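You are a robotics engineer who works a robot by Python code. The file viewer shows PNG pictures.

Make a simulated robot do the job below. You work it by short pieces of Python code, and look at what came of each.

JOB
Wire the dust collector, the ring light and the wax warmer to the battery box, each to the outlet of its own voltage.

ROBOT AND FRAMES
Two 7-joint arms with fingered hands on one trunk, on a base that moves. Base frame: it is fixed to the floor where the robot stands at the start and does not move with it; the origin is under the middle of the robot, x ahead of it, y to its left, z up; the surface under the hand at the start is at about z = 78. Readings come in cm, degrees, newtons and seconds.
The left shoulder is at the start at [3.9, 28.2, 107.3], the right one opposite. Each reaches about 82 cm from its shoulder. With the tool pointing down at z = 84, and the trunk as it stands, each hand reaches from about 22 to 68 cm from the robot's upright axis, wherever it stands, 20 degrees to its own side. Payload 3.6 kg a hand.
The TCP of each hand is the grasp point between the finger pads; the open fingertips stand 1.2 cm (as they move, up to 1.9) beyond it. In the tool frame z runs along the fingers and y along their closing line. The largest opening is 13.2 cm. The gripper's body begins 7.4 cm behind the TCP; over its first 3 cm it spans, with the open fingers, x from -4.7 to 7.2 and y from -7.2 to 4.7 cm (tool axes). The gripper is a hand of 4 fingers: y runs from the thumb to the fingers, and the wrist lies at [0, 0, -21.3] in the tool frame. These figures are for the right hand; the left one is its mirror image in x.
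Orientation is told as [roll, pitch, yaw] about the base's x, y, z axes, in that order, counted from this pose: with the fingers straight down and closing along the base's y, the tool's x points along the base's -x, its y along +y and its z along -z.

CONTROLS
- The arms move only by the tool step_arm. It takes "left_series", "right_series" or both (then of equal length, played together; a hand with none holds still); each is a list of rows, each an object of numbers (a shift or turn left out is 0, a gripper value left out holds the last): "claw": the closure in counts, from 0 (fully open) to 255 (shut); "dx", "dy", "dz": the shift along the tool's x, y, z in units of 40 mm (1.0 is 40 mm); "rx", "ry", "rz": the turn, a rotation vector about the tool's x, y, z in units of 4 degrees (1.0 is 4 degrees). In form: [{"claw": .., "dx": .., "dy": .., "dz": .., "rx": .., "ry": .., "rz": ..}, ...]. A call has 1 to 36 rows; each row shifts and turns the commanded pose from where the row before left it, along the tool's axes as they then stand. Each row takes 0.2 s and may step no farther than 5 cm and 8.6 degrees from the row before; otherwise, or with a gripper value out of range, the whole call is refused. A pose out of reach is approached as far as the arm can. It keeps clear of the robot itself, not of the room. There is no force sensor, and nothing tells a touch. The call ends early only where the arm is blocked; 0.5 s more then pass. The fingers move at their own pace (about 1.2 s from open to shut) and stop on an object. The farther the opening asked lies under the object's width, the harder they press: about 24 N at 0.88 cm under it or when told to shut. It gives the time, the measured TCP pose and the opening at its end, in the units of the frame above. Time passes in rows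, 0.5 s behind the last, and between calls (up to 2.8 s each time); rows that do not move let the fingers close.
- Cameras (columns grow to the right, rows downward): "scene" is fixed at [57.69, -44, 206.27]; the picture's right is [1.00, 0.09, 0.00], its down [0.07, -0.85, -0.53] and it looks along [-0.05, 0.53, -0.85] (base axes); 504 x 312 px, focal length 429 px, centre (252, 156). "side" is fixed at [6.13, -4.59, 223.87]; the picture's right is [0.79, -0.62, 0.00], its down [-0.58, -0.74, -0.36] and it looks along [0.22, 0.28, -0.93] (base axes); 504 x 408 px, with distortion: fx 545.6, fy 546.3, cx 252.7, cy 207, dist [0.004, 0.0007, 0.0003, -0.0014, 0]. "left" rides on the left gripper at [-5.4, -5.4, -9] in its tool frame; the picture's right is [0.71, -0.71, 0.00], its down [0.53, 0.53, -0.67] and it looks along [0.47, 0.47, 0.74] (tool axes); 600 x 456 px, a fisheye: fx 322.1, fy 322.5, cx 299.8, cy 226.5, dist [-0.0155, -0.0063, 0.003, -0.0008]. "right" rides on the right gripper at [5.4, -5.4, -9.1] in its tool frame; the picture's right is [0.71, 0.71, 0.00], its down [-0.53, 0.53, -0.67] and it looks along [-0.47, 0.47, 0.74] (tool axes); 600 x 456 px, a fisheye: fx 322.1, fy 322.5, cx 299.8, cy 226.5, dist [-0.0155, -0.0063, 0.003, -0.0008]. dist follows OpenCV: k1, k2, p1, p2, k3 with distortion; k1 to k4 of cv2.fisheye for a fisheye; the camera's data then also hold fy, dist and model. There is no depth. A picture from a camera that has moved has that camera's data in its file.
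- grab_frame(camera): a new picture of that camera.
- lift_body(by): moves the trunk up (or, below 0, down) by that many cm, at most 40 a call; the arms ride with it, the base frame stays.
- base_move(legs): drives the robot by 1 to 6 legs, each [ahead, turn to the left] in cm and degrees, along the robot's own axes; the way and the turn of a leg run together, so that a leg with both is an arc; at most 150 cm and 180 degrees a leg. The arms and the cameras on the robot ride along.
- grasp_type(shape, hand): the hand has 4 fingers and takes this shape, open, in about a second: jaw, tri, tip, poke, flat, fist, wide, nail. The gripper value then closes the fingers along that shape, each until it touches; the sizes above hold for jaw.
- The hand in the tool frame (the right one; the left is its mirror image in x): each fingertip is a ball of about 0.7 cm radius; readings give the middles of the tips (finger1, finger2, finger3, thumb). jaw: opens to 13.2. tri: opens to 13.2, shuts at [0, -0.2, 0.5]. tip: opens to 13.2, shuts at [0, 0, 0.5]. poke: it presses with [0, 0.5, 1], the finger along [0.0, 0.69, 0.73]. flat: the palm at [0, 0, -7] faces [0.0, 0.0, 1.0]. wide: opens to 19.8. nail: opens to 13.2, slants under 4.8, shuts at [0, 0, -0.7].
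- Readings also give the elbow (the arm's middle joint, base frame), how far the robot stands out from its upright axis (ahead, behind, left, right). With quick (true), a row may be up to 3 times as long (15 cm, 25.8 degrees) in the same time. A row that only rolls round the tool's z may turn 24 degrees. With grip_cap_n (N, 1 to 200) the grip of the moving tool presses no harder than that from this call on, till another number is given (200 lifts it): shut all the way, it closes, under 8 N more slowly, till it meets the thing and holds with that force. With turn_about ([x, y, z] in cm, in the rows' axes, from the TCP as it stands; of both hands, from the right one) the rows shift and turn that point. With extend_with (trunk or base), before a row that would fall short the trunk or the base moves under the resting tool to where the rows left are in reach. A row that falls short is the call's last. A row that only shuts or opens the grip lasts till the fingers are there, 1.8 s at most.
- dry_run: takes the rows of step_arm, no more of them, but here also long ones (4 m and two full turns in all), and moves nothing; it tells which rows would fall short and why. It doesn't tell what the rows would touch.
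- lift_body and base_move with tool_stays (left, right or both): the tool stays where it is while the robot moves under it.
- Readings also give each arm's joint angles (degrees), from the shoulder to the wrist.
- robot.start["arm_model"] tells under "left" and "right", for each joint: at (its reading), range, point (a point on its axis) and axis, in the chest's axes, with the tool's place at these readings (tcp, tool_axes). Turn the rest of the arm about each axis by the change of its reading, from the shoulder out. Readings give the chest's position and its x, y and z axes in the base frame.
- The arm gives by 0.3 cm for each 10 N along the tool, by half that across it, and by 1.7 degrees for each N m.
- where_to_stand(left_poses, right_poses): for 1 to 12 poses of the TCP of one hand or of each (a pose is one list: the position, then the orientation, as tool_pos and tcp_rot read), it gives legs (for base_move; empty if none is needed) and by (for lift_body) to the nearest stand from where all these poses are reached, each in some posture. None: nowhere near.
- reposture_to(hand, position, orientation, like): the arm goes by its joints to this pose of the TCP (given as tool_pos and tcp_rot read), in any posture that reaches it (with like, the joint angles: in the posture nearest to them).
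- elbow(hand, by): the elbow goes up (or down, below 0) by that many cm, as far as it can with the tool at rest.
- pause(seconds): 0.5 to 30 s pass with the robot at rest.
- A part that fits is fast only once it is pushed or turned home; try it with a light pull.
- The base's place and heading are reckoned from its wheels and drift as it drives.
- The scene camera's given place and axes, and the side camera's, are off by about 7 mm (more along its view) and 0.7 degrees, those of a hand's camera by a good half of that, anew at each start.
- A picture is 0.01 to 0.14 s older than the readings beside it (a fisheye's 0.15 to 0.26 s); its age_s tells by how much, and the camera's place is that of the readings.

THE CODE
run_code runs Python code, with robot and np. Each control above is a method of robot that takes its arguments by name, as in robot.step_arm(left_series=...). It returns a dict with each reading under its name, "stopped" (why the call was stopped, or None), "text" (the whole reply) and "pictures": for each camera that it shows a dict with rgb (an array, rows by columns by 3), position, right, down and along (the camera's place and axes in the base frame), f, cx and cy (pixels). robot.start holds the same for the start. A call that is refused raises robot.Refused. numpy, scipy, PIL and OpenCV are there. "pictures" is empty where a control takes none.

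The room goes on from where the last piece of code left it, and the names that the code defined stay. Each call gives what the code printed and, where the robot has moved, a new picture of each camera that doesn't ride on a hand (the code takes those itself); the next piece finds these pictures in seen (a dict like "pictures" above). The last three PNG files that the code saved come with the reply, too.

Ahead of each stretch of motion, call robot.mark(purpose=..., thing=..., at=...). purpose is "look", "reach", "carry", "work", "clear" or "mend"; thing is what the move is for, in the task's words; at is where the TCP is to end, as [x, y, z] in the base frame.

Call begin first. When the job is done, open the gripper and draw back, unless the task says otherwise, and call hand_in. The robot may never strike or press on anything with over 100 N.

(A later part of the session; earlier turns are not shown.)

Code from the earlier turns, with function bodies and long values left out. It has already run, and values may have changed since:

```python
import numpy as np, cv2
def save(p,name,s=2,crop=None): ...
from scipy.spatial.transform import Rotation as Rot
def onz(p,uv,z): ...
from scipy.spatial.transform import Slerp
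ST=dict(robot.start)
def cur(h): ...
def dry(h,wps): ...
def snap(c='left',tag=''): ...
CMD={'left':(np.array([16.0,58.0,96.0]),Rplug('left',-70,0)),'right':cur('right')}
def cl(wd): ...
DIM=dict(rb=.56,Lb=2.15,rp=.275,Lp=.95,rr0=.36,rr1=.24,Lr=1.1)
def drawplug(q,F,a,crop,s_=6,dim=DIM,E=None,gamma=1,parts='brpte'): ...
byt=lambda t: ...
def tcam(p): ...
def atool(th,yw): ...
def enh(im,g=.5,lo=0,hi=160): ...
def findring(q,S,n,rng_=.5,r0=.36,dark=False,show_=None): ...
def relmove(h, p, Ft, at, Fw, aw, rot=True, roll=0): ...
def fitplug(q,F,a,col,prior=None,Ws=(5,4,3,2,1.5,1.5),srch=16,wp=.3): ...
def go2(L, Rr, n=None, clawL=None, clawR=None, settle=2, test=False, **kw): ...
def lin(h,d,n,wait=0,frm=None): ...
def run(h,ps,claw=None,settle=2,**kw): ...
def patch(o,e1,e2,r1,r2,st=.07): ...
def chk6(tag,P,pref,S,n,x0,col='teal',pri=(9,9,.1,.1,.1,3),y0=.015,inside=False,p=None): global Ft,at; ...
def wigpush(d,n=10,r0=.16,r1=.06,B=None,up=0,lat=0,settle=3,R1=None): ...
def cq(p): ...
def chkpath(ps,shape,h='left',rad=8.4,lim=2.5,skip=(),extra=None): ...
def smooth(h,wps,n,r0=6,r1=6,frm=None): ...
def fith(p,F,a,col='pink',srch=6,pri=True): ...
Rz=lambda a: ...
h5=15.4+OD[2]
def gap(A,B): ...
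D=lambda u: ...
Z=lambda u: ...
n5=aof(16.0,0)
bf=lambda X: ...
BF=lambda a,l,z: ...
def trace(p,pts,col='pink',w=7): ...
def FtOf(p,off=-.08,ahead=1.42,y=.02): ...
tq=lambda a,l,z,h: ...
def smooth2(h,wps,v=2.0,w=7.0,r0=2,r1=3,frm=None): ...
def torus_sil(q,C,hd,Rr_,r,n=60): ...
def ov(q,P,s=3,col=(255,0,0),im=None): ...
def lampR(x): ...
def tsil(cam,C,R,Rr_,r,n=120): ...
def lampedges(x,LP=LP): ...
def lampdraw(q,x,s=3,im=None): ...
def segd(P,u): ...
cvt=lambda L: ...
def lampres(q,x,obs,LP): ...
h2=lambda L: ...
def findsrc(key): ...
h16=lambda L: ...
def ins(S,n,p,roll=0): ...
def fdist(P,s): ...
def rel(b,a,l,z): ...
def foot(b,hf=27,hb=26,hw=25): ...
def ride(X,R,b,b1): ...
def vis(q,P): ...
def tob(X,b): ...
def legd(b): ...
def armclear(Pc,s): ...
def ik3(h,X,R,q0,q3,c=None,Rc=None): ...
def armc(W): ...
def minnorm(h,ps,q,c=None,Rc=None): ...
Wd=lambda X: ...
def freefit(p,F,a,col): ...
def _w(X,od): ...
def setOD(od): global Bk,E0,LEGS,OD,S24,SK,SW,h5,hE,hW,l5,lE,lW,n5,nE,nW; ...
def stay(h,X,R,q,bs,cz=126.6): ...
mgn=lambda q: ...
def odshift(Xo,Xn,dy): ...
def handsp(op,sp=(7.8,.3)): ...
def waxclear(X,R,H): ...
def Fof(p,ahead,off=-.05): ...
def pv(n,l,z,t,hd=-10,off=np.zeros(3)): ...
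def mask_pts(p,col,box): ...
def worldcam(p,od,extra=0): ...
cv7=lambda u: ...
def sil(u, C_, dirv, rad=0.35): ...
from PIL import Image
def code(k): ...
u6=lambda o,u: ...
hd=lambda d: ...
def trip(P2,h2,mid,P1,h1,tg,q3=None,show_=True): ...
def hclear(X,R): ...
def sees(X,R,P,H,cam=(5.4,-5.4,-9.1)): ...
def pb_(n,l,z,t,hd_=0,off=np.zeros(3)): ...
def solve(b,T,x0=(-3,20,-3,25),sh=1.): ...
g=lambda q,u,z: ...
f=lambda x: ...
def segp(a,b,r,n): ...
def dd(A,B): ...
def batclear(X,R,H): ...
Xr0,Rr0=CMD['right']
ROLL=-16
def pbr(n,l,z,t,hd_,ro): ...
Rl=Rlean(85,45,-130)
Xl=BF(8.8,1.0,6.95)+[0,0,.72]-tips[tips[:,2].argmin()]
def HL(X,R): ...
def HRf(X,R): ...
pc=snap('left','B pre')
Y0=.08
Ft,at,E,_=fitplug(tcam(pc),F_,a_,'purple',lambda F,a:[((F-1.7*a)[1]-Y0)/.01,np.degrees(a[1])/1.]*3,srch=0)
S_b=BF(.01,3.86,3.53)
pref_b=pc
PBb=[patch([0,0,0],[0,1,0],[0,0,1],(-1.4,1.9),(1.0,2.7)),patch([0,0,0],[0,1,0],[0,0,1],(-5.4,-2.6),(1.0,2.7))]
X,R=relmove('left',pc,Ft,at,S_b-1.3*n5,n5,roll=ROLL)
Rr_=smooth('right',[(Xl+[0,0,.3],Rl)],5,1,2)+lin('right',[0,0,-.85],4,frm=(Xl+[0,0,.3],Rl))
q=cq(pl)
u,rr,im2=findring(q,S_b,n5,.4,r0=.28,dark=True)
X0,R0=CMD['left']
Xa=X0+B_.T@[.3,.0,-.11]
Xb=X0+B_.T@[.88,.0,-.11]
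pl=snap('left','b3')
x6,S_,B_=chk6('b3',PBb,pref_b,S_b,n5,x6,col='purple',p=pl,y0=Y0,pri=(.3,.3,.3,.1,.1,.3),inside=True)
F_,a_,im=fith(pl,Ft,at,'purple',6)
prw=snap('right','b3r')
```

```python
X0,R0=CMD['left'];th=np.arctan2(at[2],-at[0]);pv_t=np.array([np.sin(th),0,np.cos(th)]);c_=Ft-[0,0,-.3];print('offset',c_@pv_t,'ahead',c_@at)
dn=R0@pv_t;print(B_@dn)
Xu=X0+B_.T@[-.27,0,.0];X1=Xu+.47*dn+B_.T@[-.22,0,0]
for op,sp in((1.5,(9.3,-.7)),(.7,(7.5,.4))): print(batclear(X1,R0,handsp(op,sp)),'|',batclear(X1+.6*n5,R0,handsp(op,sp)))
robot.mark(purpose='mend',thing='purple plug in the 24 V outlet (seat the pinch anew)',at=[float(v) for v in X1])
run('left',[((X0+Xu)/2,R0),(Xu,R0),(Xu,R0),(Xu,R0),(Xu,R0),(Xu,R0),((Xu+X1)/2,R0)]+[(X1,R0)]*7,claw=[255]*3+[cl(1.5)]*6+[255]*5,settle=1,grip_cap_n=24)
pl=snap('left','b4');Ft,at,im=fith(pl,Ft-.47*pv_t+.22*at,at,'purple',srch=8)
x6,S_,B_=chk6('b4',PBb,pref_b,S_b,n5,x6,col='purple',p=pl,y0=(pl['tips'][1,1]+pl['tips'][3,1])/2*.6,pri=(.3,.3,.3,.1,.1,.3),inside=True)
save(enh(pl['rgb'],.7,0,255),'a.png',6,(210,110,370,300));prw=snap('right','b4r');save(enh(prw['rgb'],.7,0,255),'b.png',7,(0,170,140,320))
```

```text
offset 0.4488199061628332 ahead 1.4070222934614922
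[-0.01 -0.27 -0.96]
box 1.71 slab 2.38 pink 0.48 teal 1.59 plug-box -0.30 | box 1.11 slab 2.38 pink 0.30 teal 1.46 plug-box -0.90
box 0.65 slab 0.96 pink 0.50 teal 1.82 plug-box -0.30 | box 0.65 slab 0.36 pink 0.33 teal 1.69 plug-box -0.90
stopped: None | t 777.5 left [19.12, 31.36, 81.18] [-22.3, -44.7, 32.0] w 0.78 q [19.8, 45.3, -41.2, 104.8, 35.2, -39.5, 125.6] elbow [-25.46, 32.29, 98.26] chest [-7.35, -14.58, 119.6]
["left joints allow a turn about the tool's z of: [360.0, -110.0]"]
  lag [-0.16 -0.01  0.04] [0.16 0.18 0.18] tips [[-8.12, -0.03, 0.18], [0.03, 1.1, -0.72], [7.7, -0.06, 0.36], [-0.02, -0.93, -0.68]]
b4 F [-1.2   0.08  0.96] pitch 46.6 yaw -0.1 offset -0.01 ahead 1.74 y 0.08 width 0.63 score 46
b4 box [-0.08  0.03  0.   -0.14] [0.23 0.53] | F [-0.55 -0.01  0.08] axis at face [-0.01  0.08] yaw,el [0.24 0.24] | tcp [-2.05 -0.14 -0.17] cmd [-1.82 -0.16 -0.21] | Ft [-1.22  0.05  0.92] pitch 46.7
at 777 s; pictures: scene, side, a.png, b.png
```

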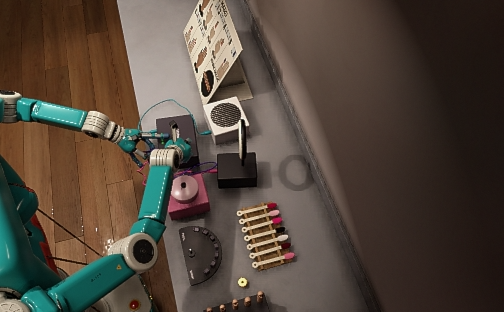

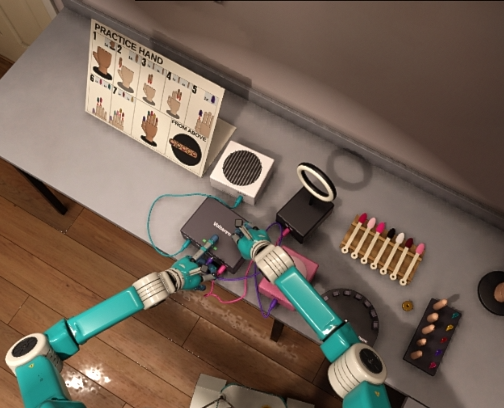

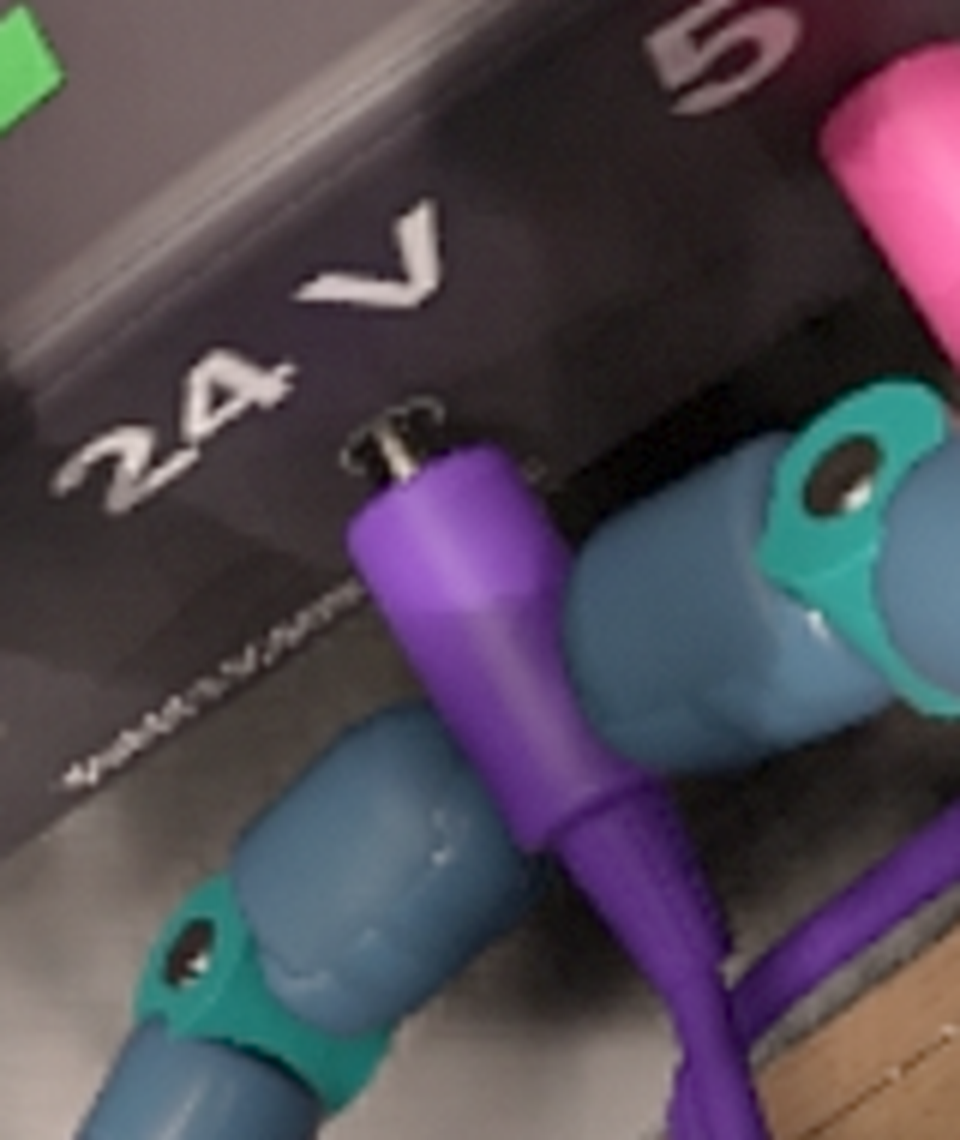

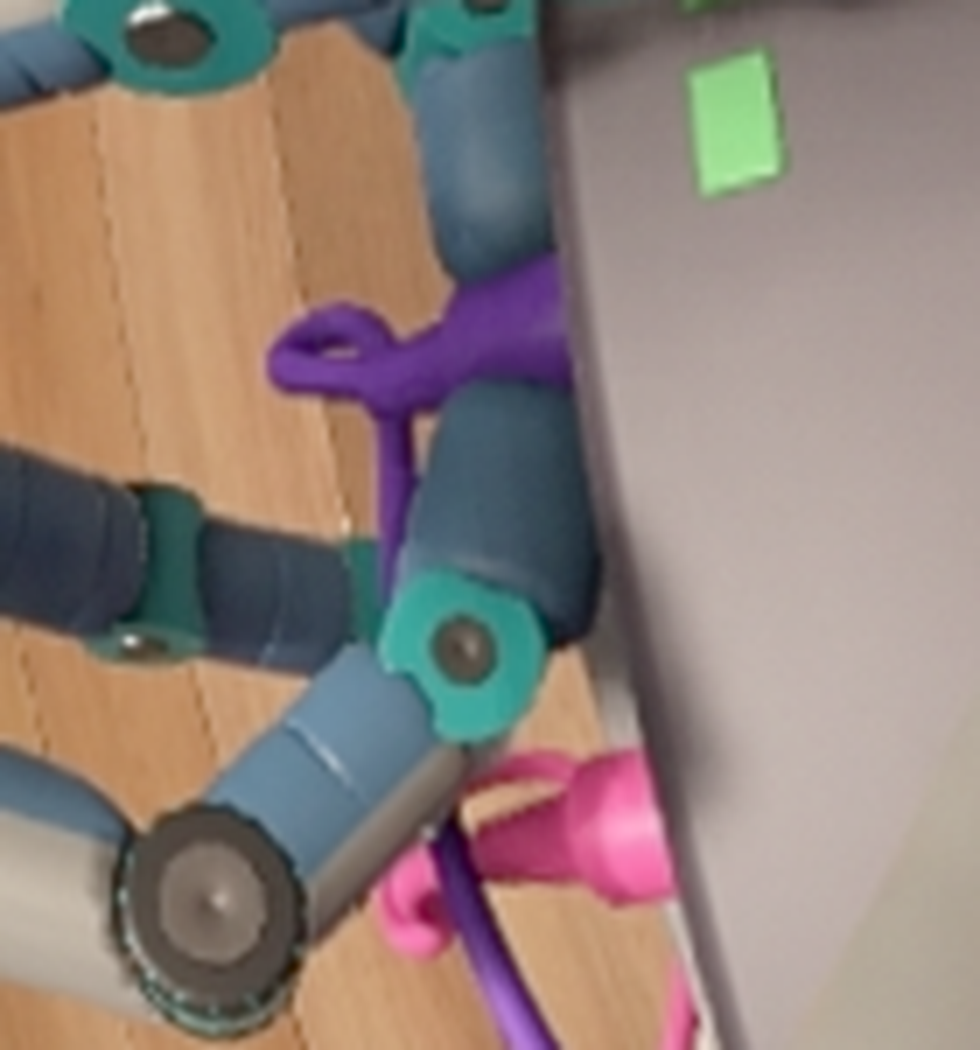

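```python
robot.mark(purpose='work',thing='purple plug in the 24 V outlet (press home)',at=[float(v) for v in cur('left')[0]+.55*n5])
run('left',wigpush(1.25,n=9,r0=.04,r1=.04,B=B_,up=.10,lat=.03),settle=2)
pl=snap('left','b5');Ft,at,im=fith(pl,Ft-.15*at,at,'purple',srch=8)
x6,S_,B_=chk6('b5',PBb,pref_b,S_b,n5,x6,col='purple',p=pl,y0=.06,pri=(.3,.3,.3,.1,.1,.3),inside=True);print(ST['right_tool_pos'])
save(enh(pl['rgb'],.7,0,255),'a.png',6,(210,110,370,300));prw=snap('right','b5r');save(enh(prw['rgb'],.7,0,255),'b.png',7,(0,170,140,320))
```

```text
stopped: None | t 779.8 left [19.8, 31.46, 81.16] [-22.2, -44.5, 32.0] w 0.93 q [21.1, 44.4, -41.5, 103.2, 35.9, -39.9, 125.0] elbow [-24.96, 32.65, 98.21] chest [-7.48, -14.53, 119.56]
["left joints allow a turn about the tool's z of: [360.0, -110.0]"]
  lag [-0.68 -0.28 -0.08] [0.12 0.39 0.25] tips [[-8.13, -0.12, 0.07], [0.01, 1.11, -0.72], [7.62, 0.01, 0.51], [0.08, -0.95, -0.81]]
b5 F [-1.09  0.07  0.71] pitch 45.7 yaw -0.2 offset -0.08 ahead 1.49 y 0.07 width 0.66 score 42
b5 box [-0.05 -0.01  0.04 -0.17] [0.29 0.61] | F [-0.09 -0.01  0.07] axis at face [-0.    0.07] yaw,el [0.53 0.69] | tcp [-1.34 -0.16 -0.23] cmd [-0.6  -0.09 -0.15] | Ft [-1.1   0.06  0.69] pitch 45.9
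[30.49, 31.52, 86.36]
at 780 s; pictures: scene, side, a.png, b.png
```

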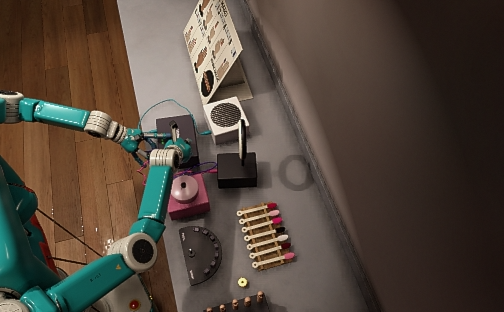

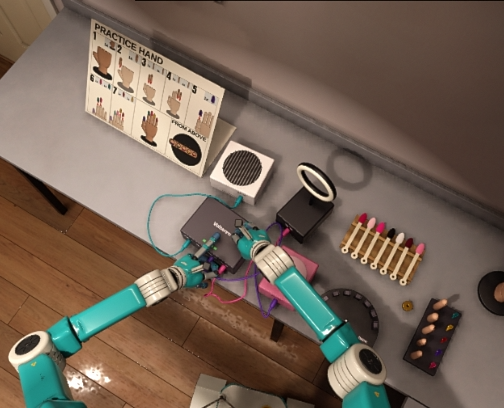

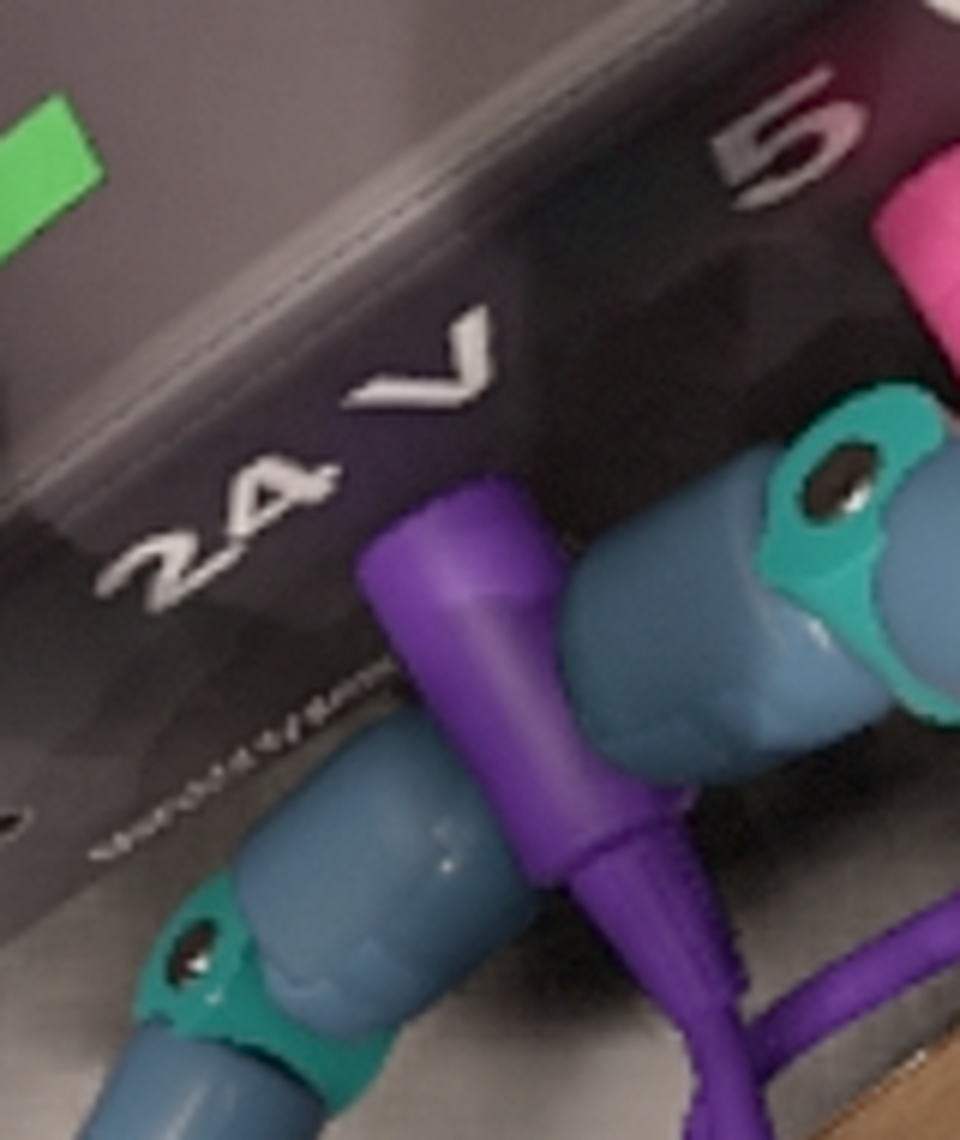

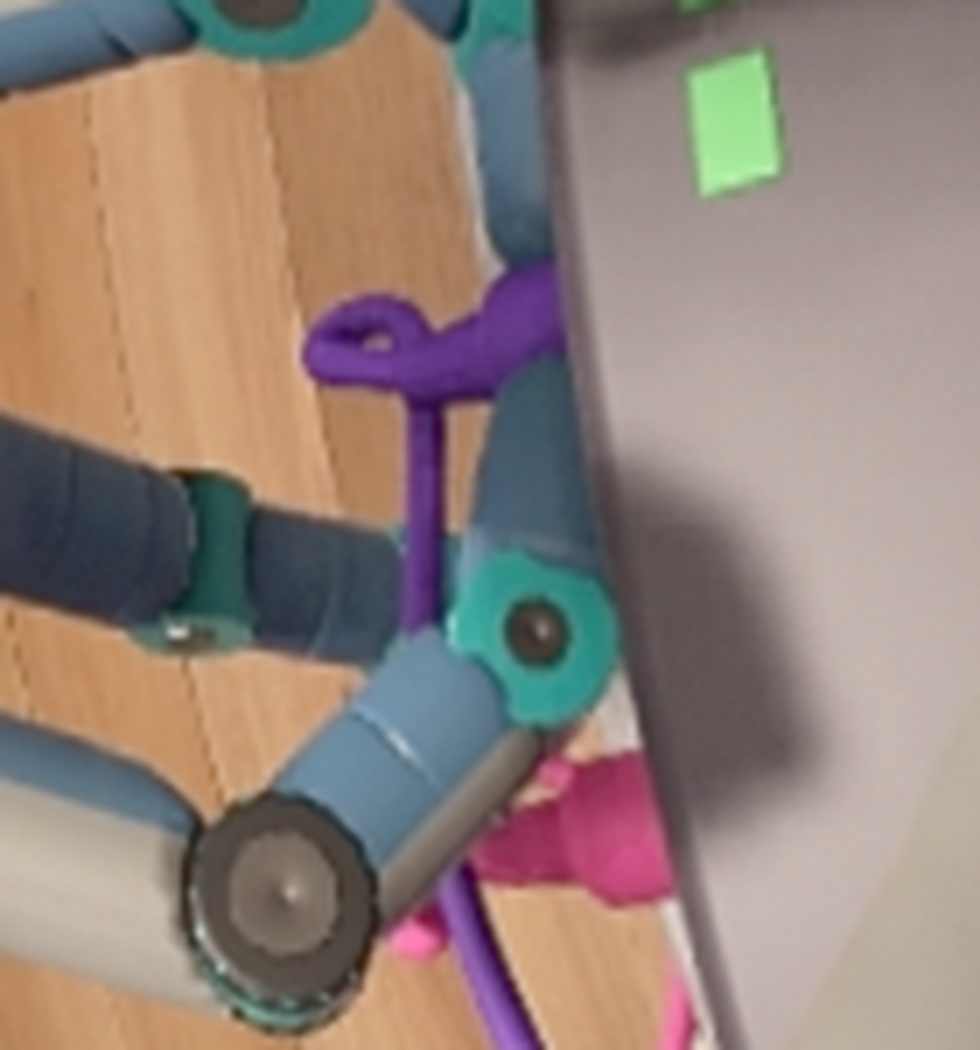

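```python
robot.mark(purpose='work',thing='purple plug in the 24 V outlet (light pull)',at=[float(v) for v in cur('left')[0]-.2*n5])
run('left',lin('left',B_.T@[-1.12,-.04,-.05],5),settle=2)
pl=snap('left','b6');Ft,at,im=fith(pl,Ft+.1*at,at,'purple',srch=8)
x6,S_,B_=chk6('b6',PBb,pref_b,S_b,n5,x6,col='purple',p=pl,y0=.06,pri=(.3,.3,.3,.1,.1,.3),inside=True);print(ST['right_tool_pos'])
save(enh(pl['rgb'],.7,0,255),'a.png',6,(210,110,370,300));prw=snap('right','b6r');save(enh(prw['rgb'],.7,0,255),'b.png',7,(0,170,140,320))
```

```text
stopped: None | t 781.3 left [19.65, 31.46, 81.29] [-22.2, -44.9, 32.0] w 0.71 q [20.3, 44.8, -40.9, 104.3, 35.4, -39.7, 125.1] elbow [-25.11, 32.61, 98.45] chest [-7.35, -14.37, 119.42]
["left joints allow a turn about the tool's z of: [360.0, -110.0]"]
  lag [0.24 0.06 0.1 ] [0.33 0.05 0.25] tips [[-8.28, 0.01, 0.12], [-0.03, 1.12, -0.78], [7.62, 0.01, 0.51], [-0.06, -0.94, -0.69]]
b6 F [-1.1   0.09  0.98] pitch 47.4 yaw -0.1 offset 0.06 ahead 1.69 y 0.09 width 0.66 score 41
b6 box [ 0.01 -0.01 -0.07 -0.15] [0.27 0.58] | F [-0.11 -0.02  0.17] axis at face [-0.02  0.16] yaw,el [ 0.07 -0.41] | tcp [-1.55 -0.13  0.  ] cmd [-1.77 -0.13 -0.09] | Ft [-1.12  0.06  0.93] pitch 47.6
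[30.5, 31.53, 86.35]
at 781 s; pictures: scene, side, a.png, b.png
```

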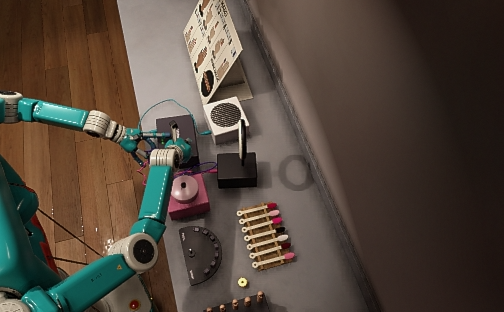

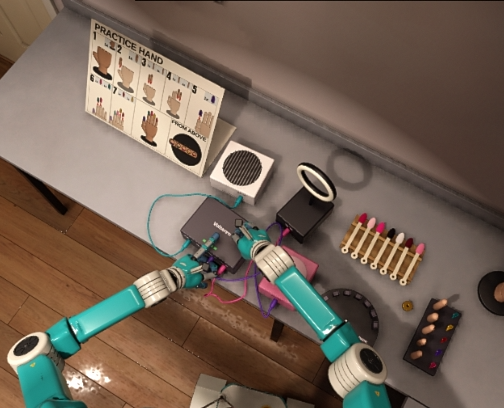

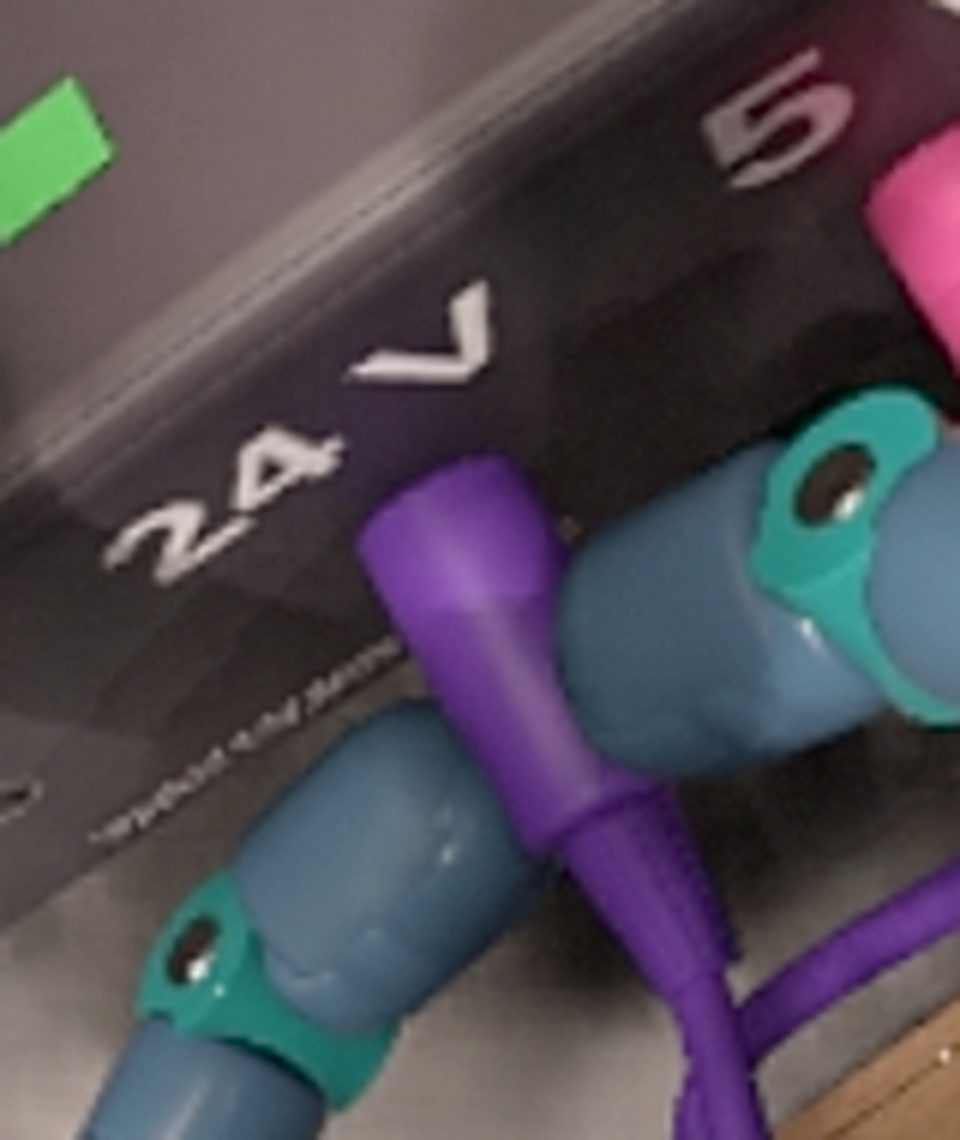

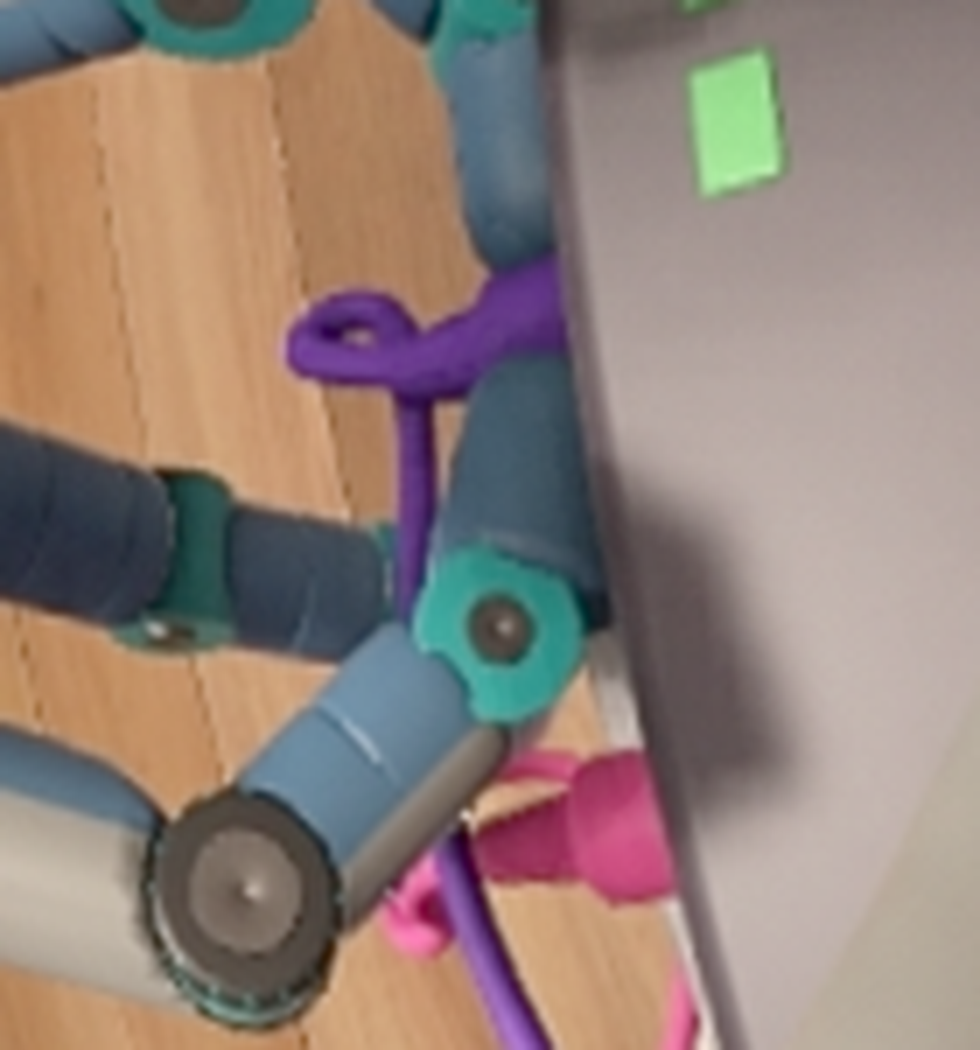

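```python
X0,R0=CMD['left'];zt=R0[:,2];Xn=X0+B_.T@[.22,0,.06]
backL=smooth('left',[(Xn-2*zt,R0),(Xn-7*zt,R0),(Xn-14*zt+[0,0,1],R0)],20,5,6,frm=(Xn,R0))
Ho=handsp(2.6,(9.5,-.8))
for X,R in [(Xn,R0)]+backL[:8:2]: print(bf(X).round(1),batclear(X,R,Ho))
XR0,RR0=CMD['right'];Re=Slerp([0,1],Rot.from_matrix([RR0,Rr0]))(.55).as_matrix()
backR=smooth('right',[(Xl+[0,-.2,2.6],RR0),(Xl+[0,-4.5,8],RR0),(np.array([32,9,100.]),Re)],20,5,6)
cc=chkpath(backR[4:],'jaw','right',rad=3,lim=5)
n0=5;L=[((X0+Xn)/2,R0)]+[(Xn,R0)]*(n0-1)+backL;Rr=[(XR0,RR0)]*n0+backR
hh=[round(dd(HL(*a),HRf(*b)),1) for a,b in zip(L,Rr)];print(min(hh))
t1,t2=dry('left',backL),dry('right',backR);print(t1[:22],t2[:22],minnorm('left',backL,ST['left_joint angles'])[-1][0].round(0))
assert t1.startswith('every') and t2.startswith('every') and min(hh)>2.5 and cc.get('pot',(9,))[0]>1.2
robot.mark(purpose='clear',thing='purple plug and battery box',at=[float(v) for v in backL[-1][0]])
go2(L,Rr,clawL=[255,255]+[cl(2.6)]*(n0+8)+list(np.linspace(cl(2.6),cl(7),10)),clawR=[255]*(n0+12)+list(np.linspace(255,cl(6),8)),settle=3)
pl=snap('left','final L');pr=snap('right','final R');save(enh(pl['rgb'],.7,0,255),'a.png',2);save(enh(pr['rgb'],.7,0,255),'b.png',2)
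```

```text
[-1.5  3.7  3.4] box 1.36 slab 2.34 pink 0.34 teal 1.21 plug-box -0.91
[-1.6  3.7  3.5] box 1.43 slab 2.41 pink 0.42 teal 1.23 plug-box -0.83
[-2.2  3.9  4. ] box 2.02 slab 2.94 pink 1.11 teal 1.52 plug-box -0.24
[-3.4  4.2  5.1] box 3.21 slab 4.00 pink 2.32 teal 2.39 plug-box 0.95
[-4.9  4.6  6.4] box 4.71 slab 5.31 pink 4.06 teal 3.39 plug-box 2.44
clear {'bat': (2.84, 0), 'pot': (4.02, 1)}
4.0
every row is in reach
 every row is in reach
 [  8.  67. -28. 131.  44. -43. 133.]
stopped: None | t 788.6 left [9.05, 31.13, 91.31] [-22.3, -44.7, 32.1] w 7.04 q [8.0, 67.5, -28.4, 131.8, 42.6, -43.7, 133.9] elbow [-35.41, 34.94, 106.98] chest [-7.36, -14.4, 119.49]
["left joints allow a turn about the tool's z of: [360.0, -100.0]", "right joints allow a turn about the tool's z of: [30.0, -340.0]"]
  lag [ 0.   -0.07 -0.12] [0.16 0.18 0.28] tips [[-9.65, -0.02, -1.02], [-0.03, 4.18, 0.46], [9.66, -0.05, -0.93], [0.05, -4.08, 0.39]]
stopped: None | t 788.6 right [32.16, 8.93, 100.02] [-6.6, 21.4, -128.2] w 6.0 q [61.4, 28.1, -46.8, 109.6, 54.9, -98.9, 150.5] elbow [39.5, -23.3, 108.86] chest [-7.36, -14.4, 119.49]
["left joints allow a turn about the tool's z of: [360.0, -100.0]", "right joints allow a turn about the tool's z of: [30.0, -340.0]"]
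  lag [ 0.16 -0.07  0.02] [-0.02 -0.03 -0.25] tips [[3.73, 0.0, 0.49], [-0.06, 3.67, 0.49], [-3.64, -0.06, 0.53], [0.05, -3.76, 0.41]]
at 789 s; pictures: scene, side, a.png, b.png
```

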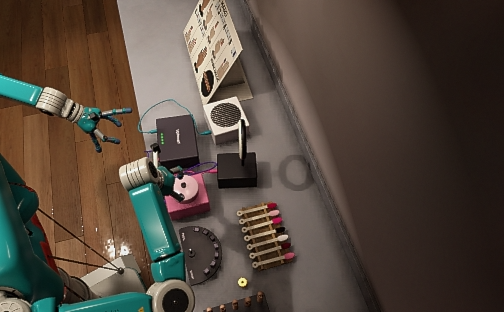

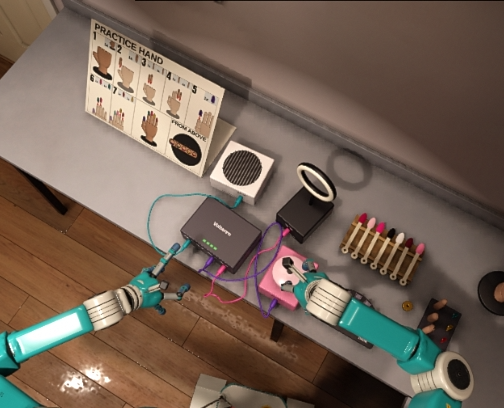

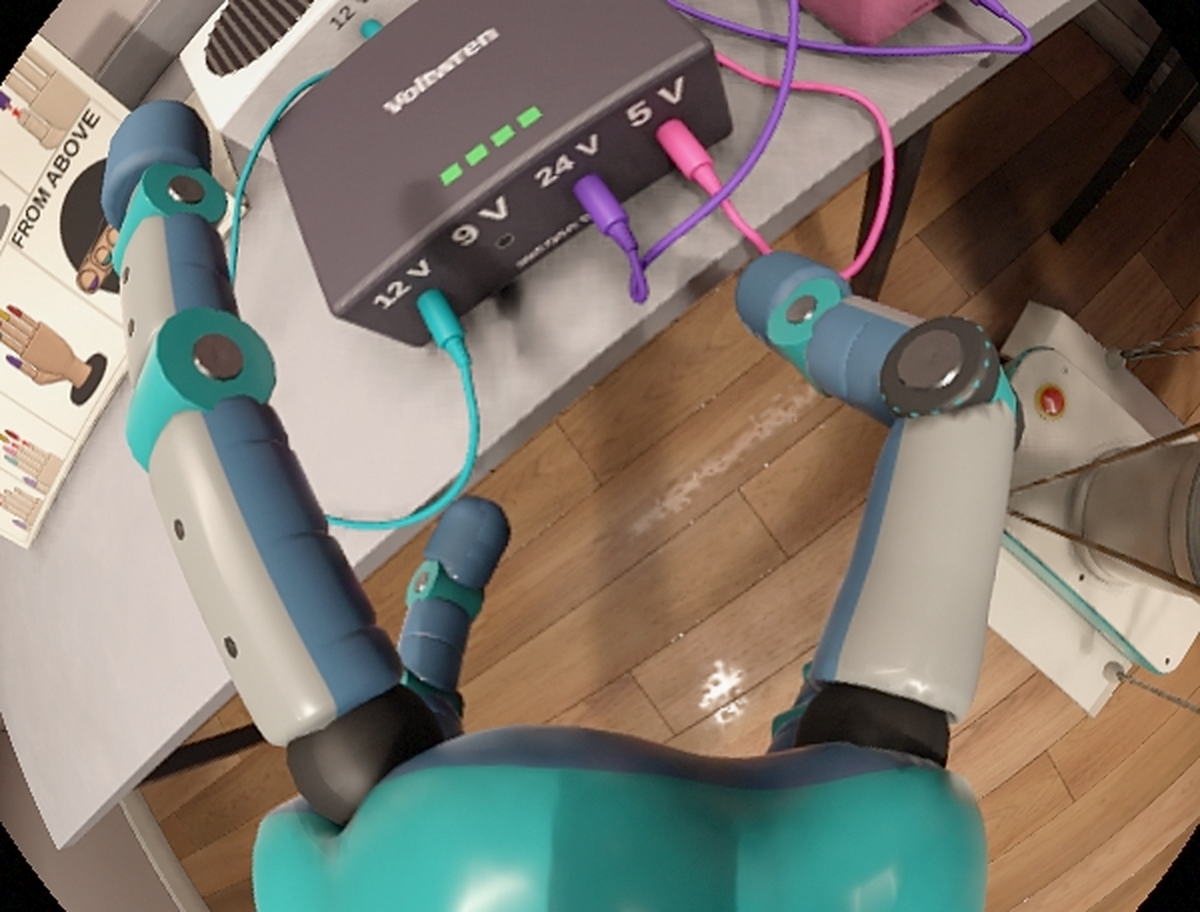

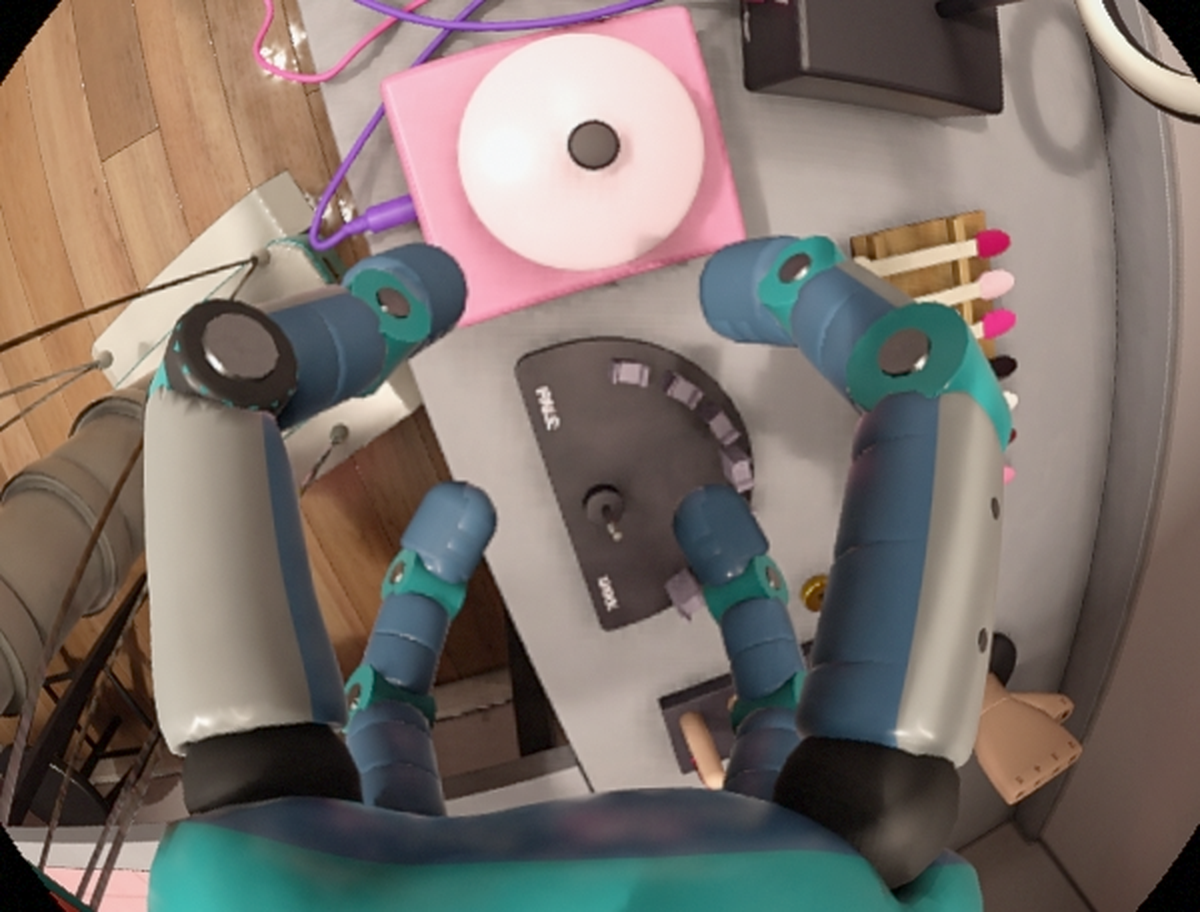

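```python
def crop(p,c,r=28,S=420): return np.array(Image.fromarray(enh(p['rgb'],.65,0,255)).crop((int(c[0]-r),int(c[1]-r),int(c[0]+r),int(c[1]+r))).resize((S,S),Image.BICUBIC))
T=[crop(pl,(218,155)),crop(pl,(297,97)),crop(pl,(340,70)),crop(byt('b6r'),(397,78),34),crop(byt('V st2'),(156,57),34),crop(pr,(195,107))]
Image.fromarray(np.vstack([np.hstack(T[:3]),np.hstack(T[3:])])).save('a.png')
q=cq(pl)
for col,l_ in(('teal',11.88),('purple',3.86),('pink',-.16)):
    Fp,ap,E,_=fitplug(q,BF(0,l_,3.53),n5,col,lambda F,a:[(F[2]-81.35)/.02,np.degrees(a[2])/.5],srch=6,wp=0);print(col,bf(Fp).round(2),round(hd(ap)-h5,1))
u,rr,_=findring(q,BF(0,7.87,3.53),n5,.7,r0=.3,dark=True);print('free 9 V hole',bf(onz(q,u,81.35)).round(2))
psd=snap('side');psc=snap('scene');s0=robot.start['pictures']
A_=[np.array(Image.fromarray(p['rgb']).crop((70,10,504,400)).resize((868,780),Image.BICUBIC)) for p in(s0['side'],psd)]
Image.fromarray(np.hstack(A_)).save('b.png')
A_=[np.array(Image.fromarray(p['rgb']).crop((120,0,380,312)).resize((780,936),Image.BICUBIC)) for p in(s0['scene'],psc)]
Image.fromarray(np.hstack(A_)).save('c.png')
```

```text
teal [ 0.09 12.02  3.53] 2.4
purple [-0.04  3.94  3.53] 0.2
pink [ 0.75 -0.06  3.53] 0.0
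free 9 V hole [0.09 7.95 3.53]
at 789 s; pictures: a.png, b.png, c.png
```

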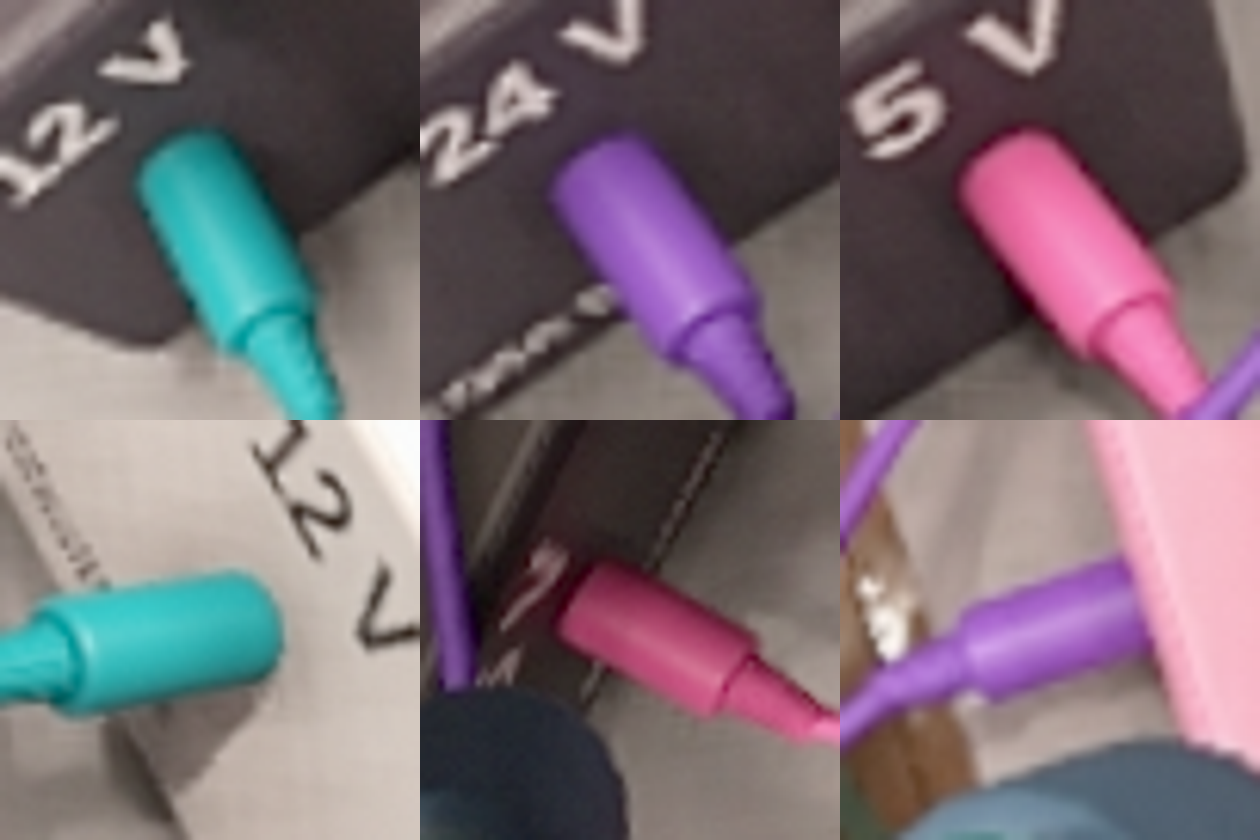

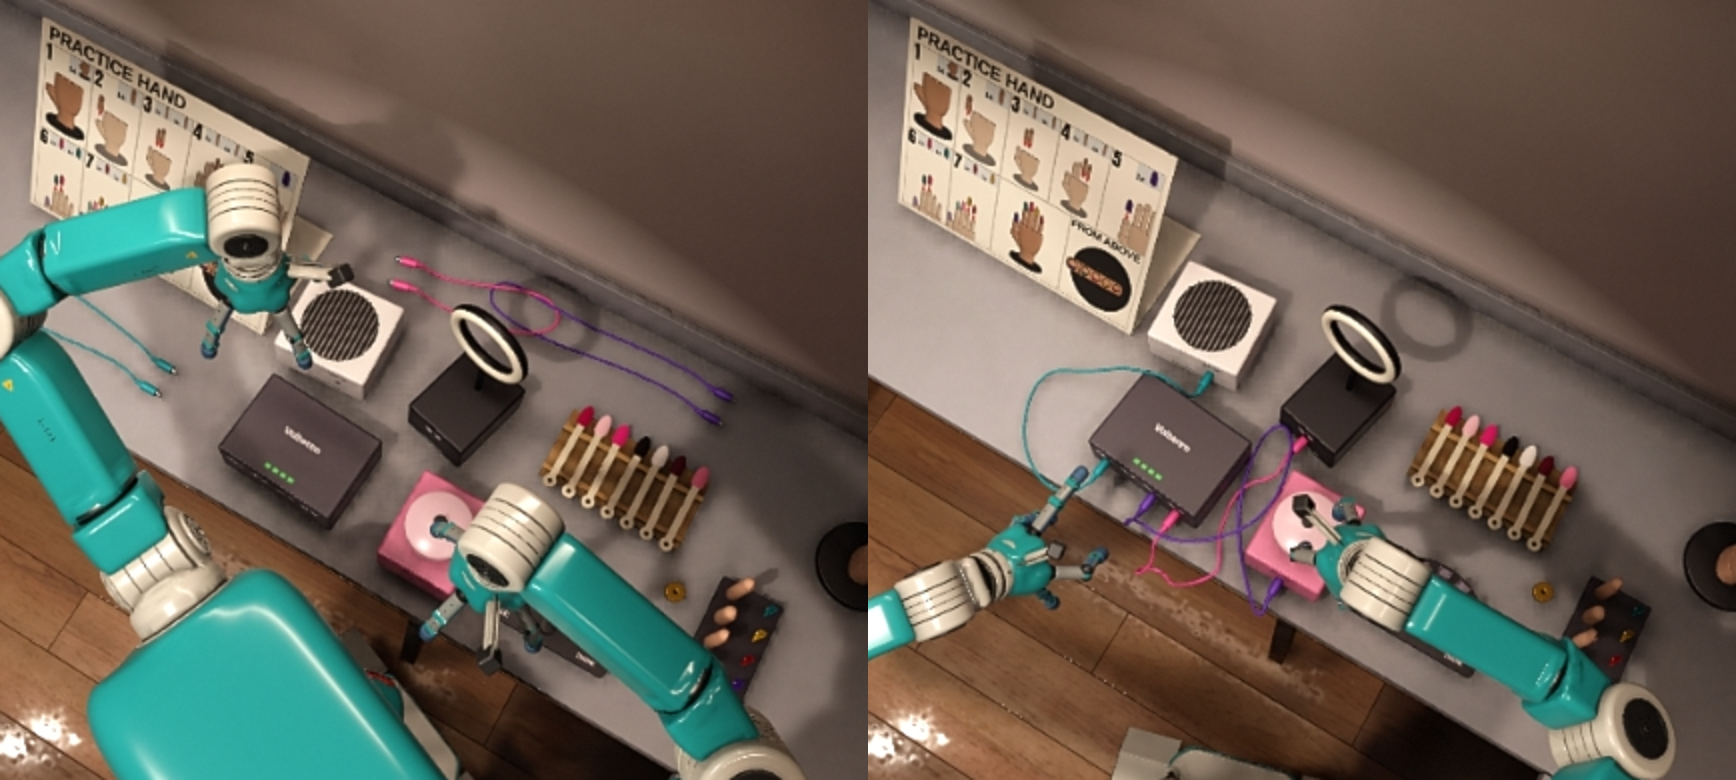

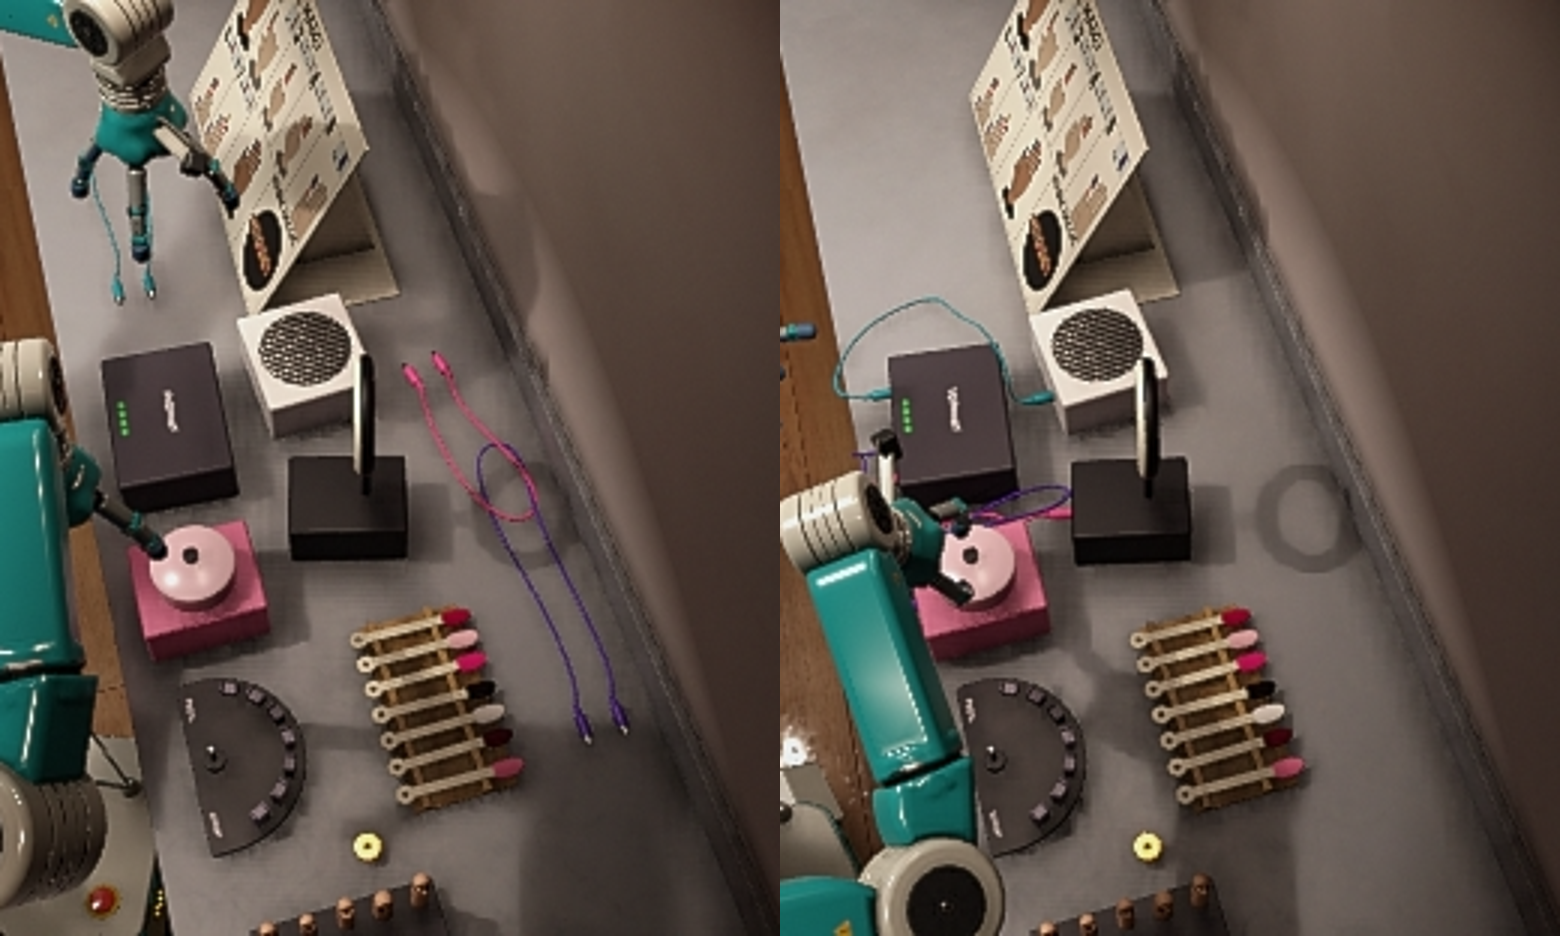

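```python
q=cq(pl);ims=[]
for col,l_,c in(('teal',11.97,(218,155)),('purple',3.94,(297,97)),('pink',-.07,(340,70))):
    out=[]
    for n_ in(-.25,0,.15):
        Fp,ap,E,_=fitplug(q,BF(n_,l_,3.53),n5,col,lambda F,a:[(F[2]-81.35)/.02,np.degrees(a[2])/.3,(hd(a)-h5)/.5],Ws=(3,2,1.5,1.5),srch=0,wp=0);out.append(bf(Fp)[:2].round(2).tolist())
    print(col,out);ims.append(drawplug(q,BF(.05,l_,3.53),n5,(c[0]-24,c[1]-20,c[0]+24,c[1]+28),10,DIM,None,gamma=.7,parts='bre'))
Image.fromarray(np.hstack(ims)).save('a.png')
```

```text
teal [[0.09, 11.99], [0.09, 11.99], [0.09, 11.99]]
purple [[-0.04, 3.94], [-0.04, 3.94], [-0.04, 3.94]]
pink [[0.06, -0.06], [0.06, -0.06], [0.06, -0.06]]
at 789 s; pictures: a.png
```

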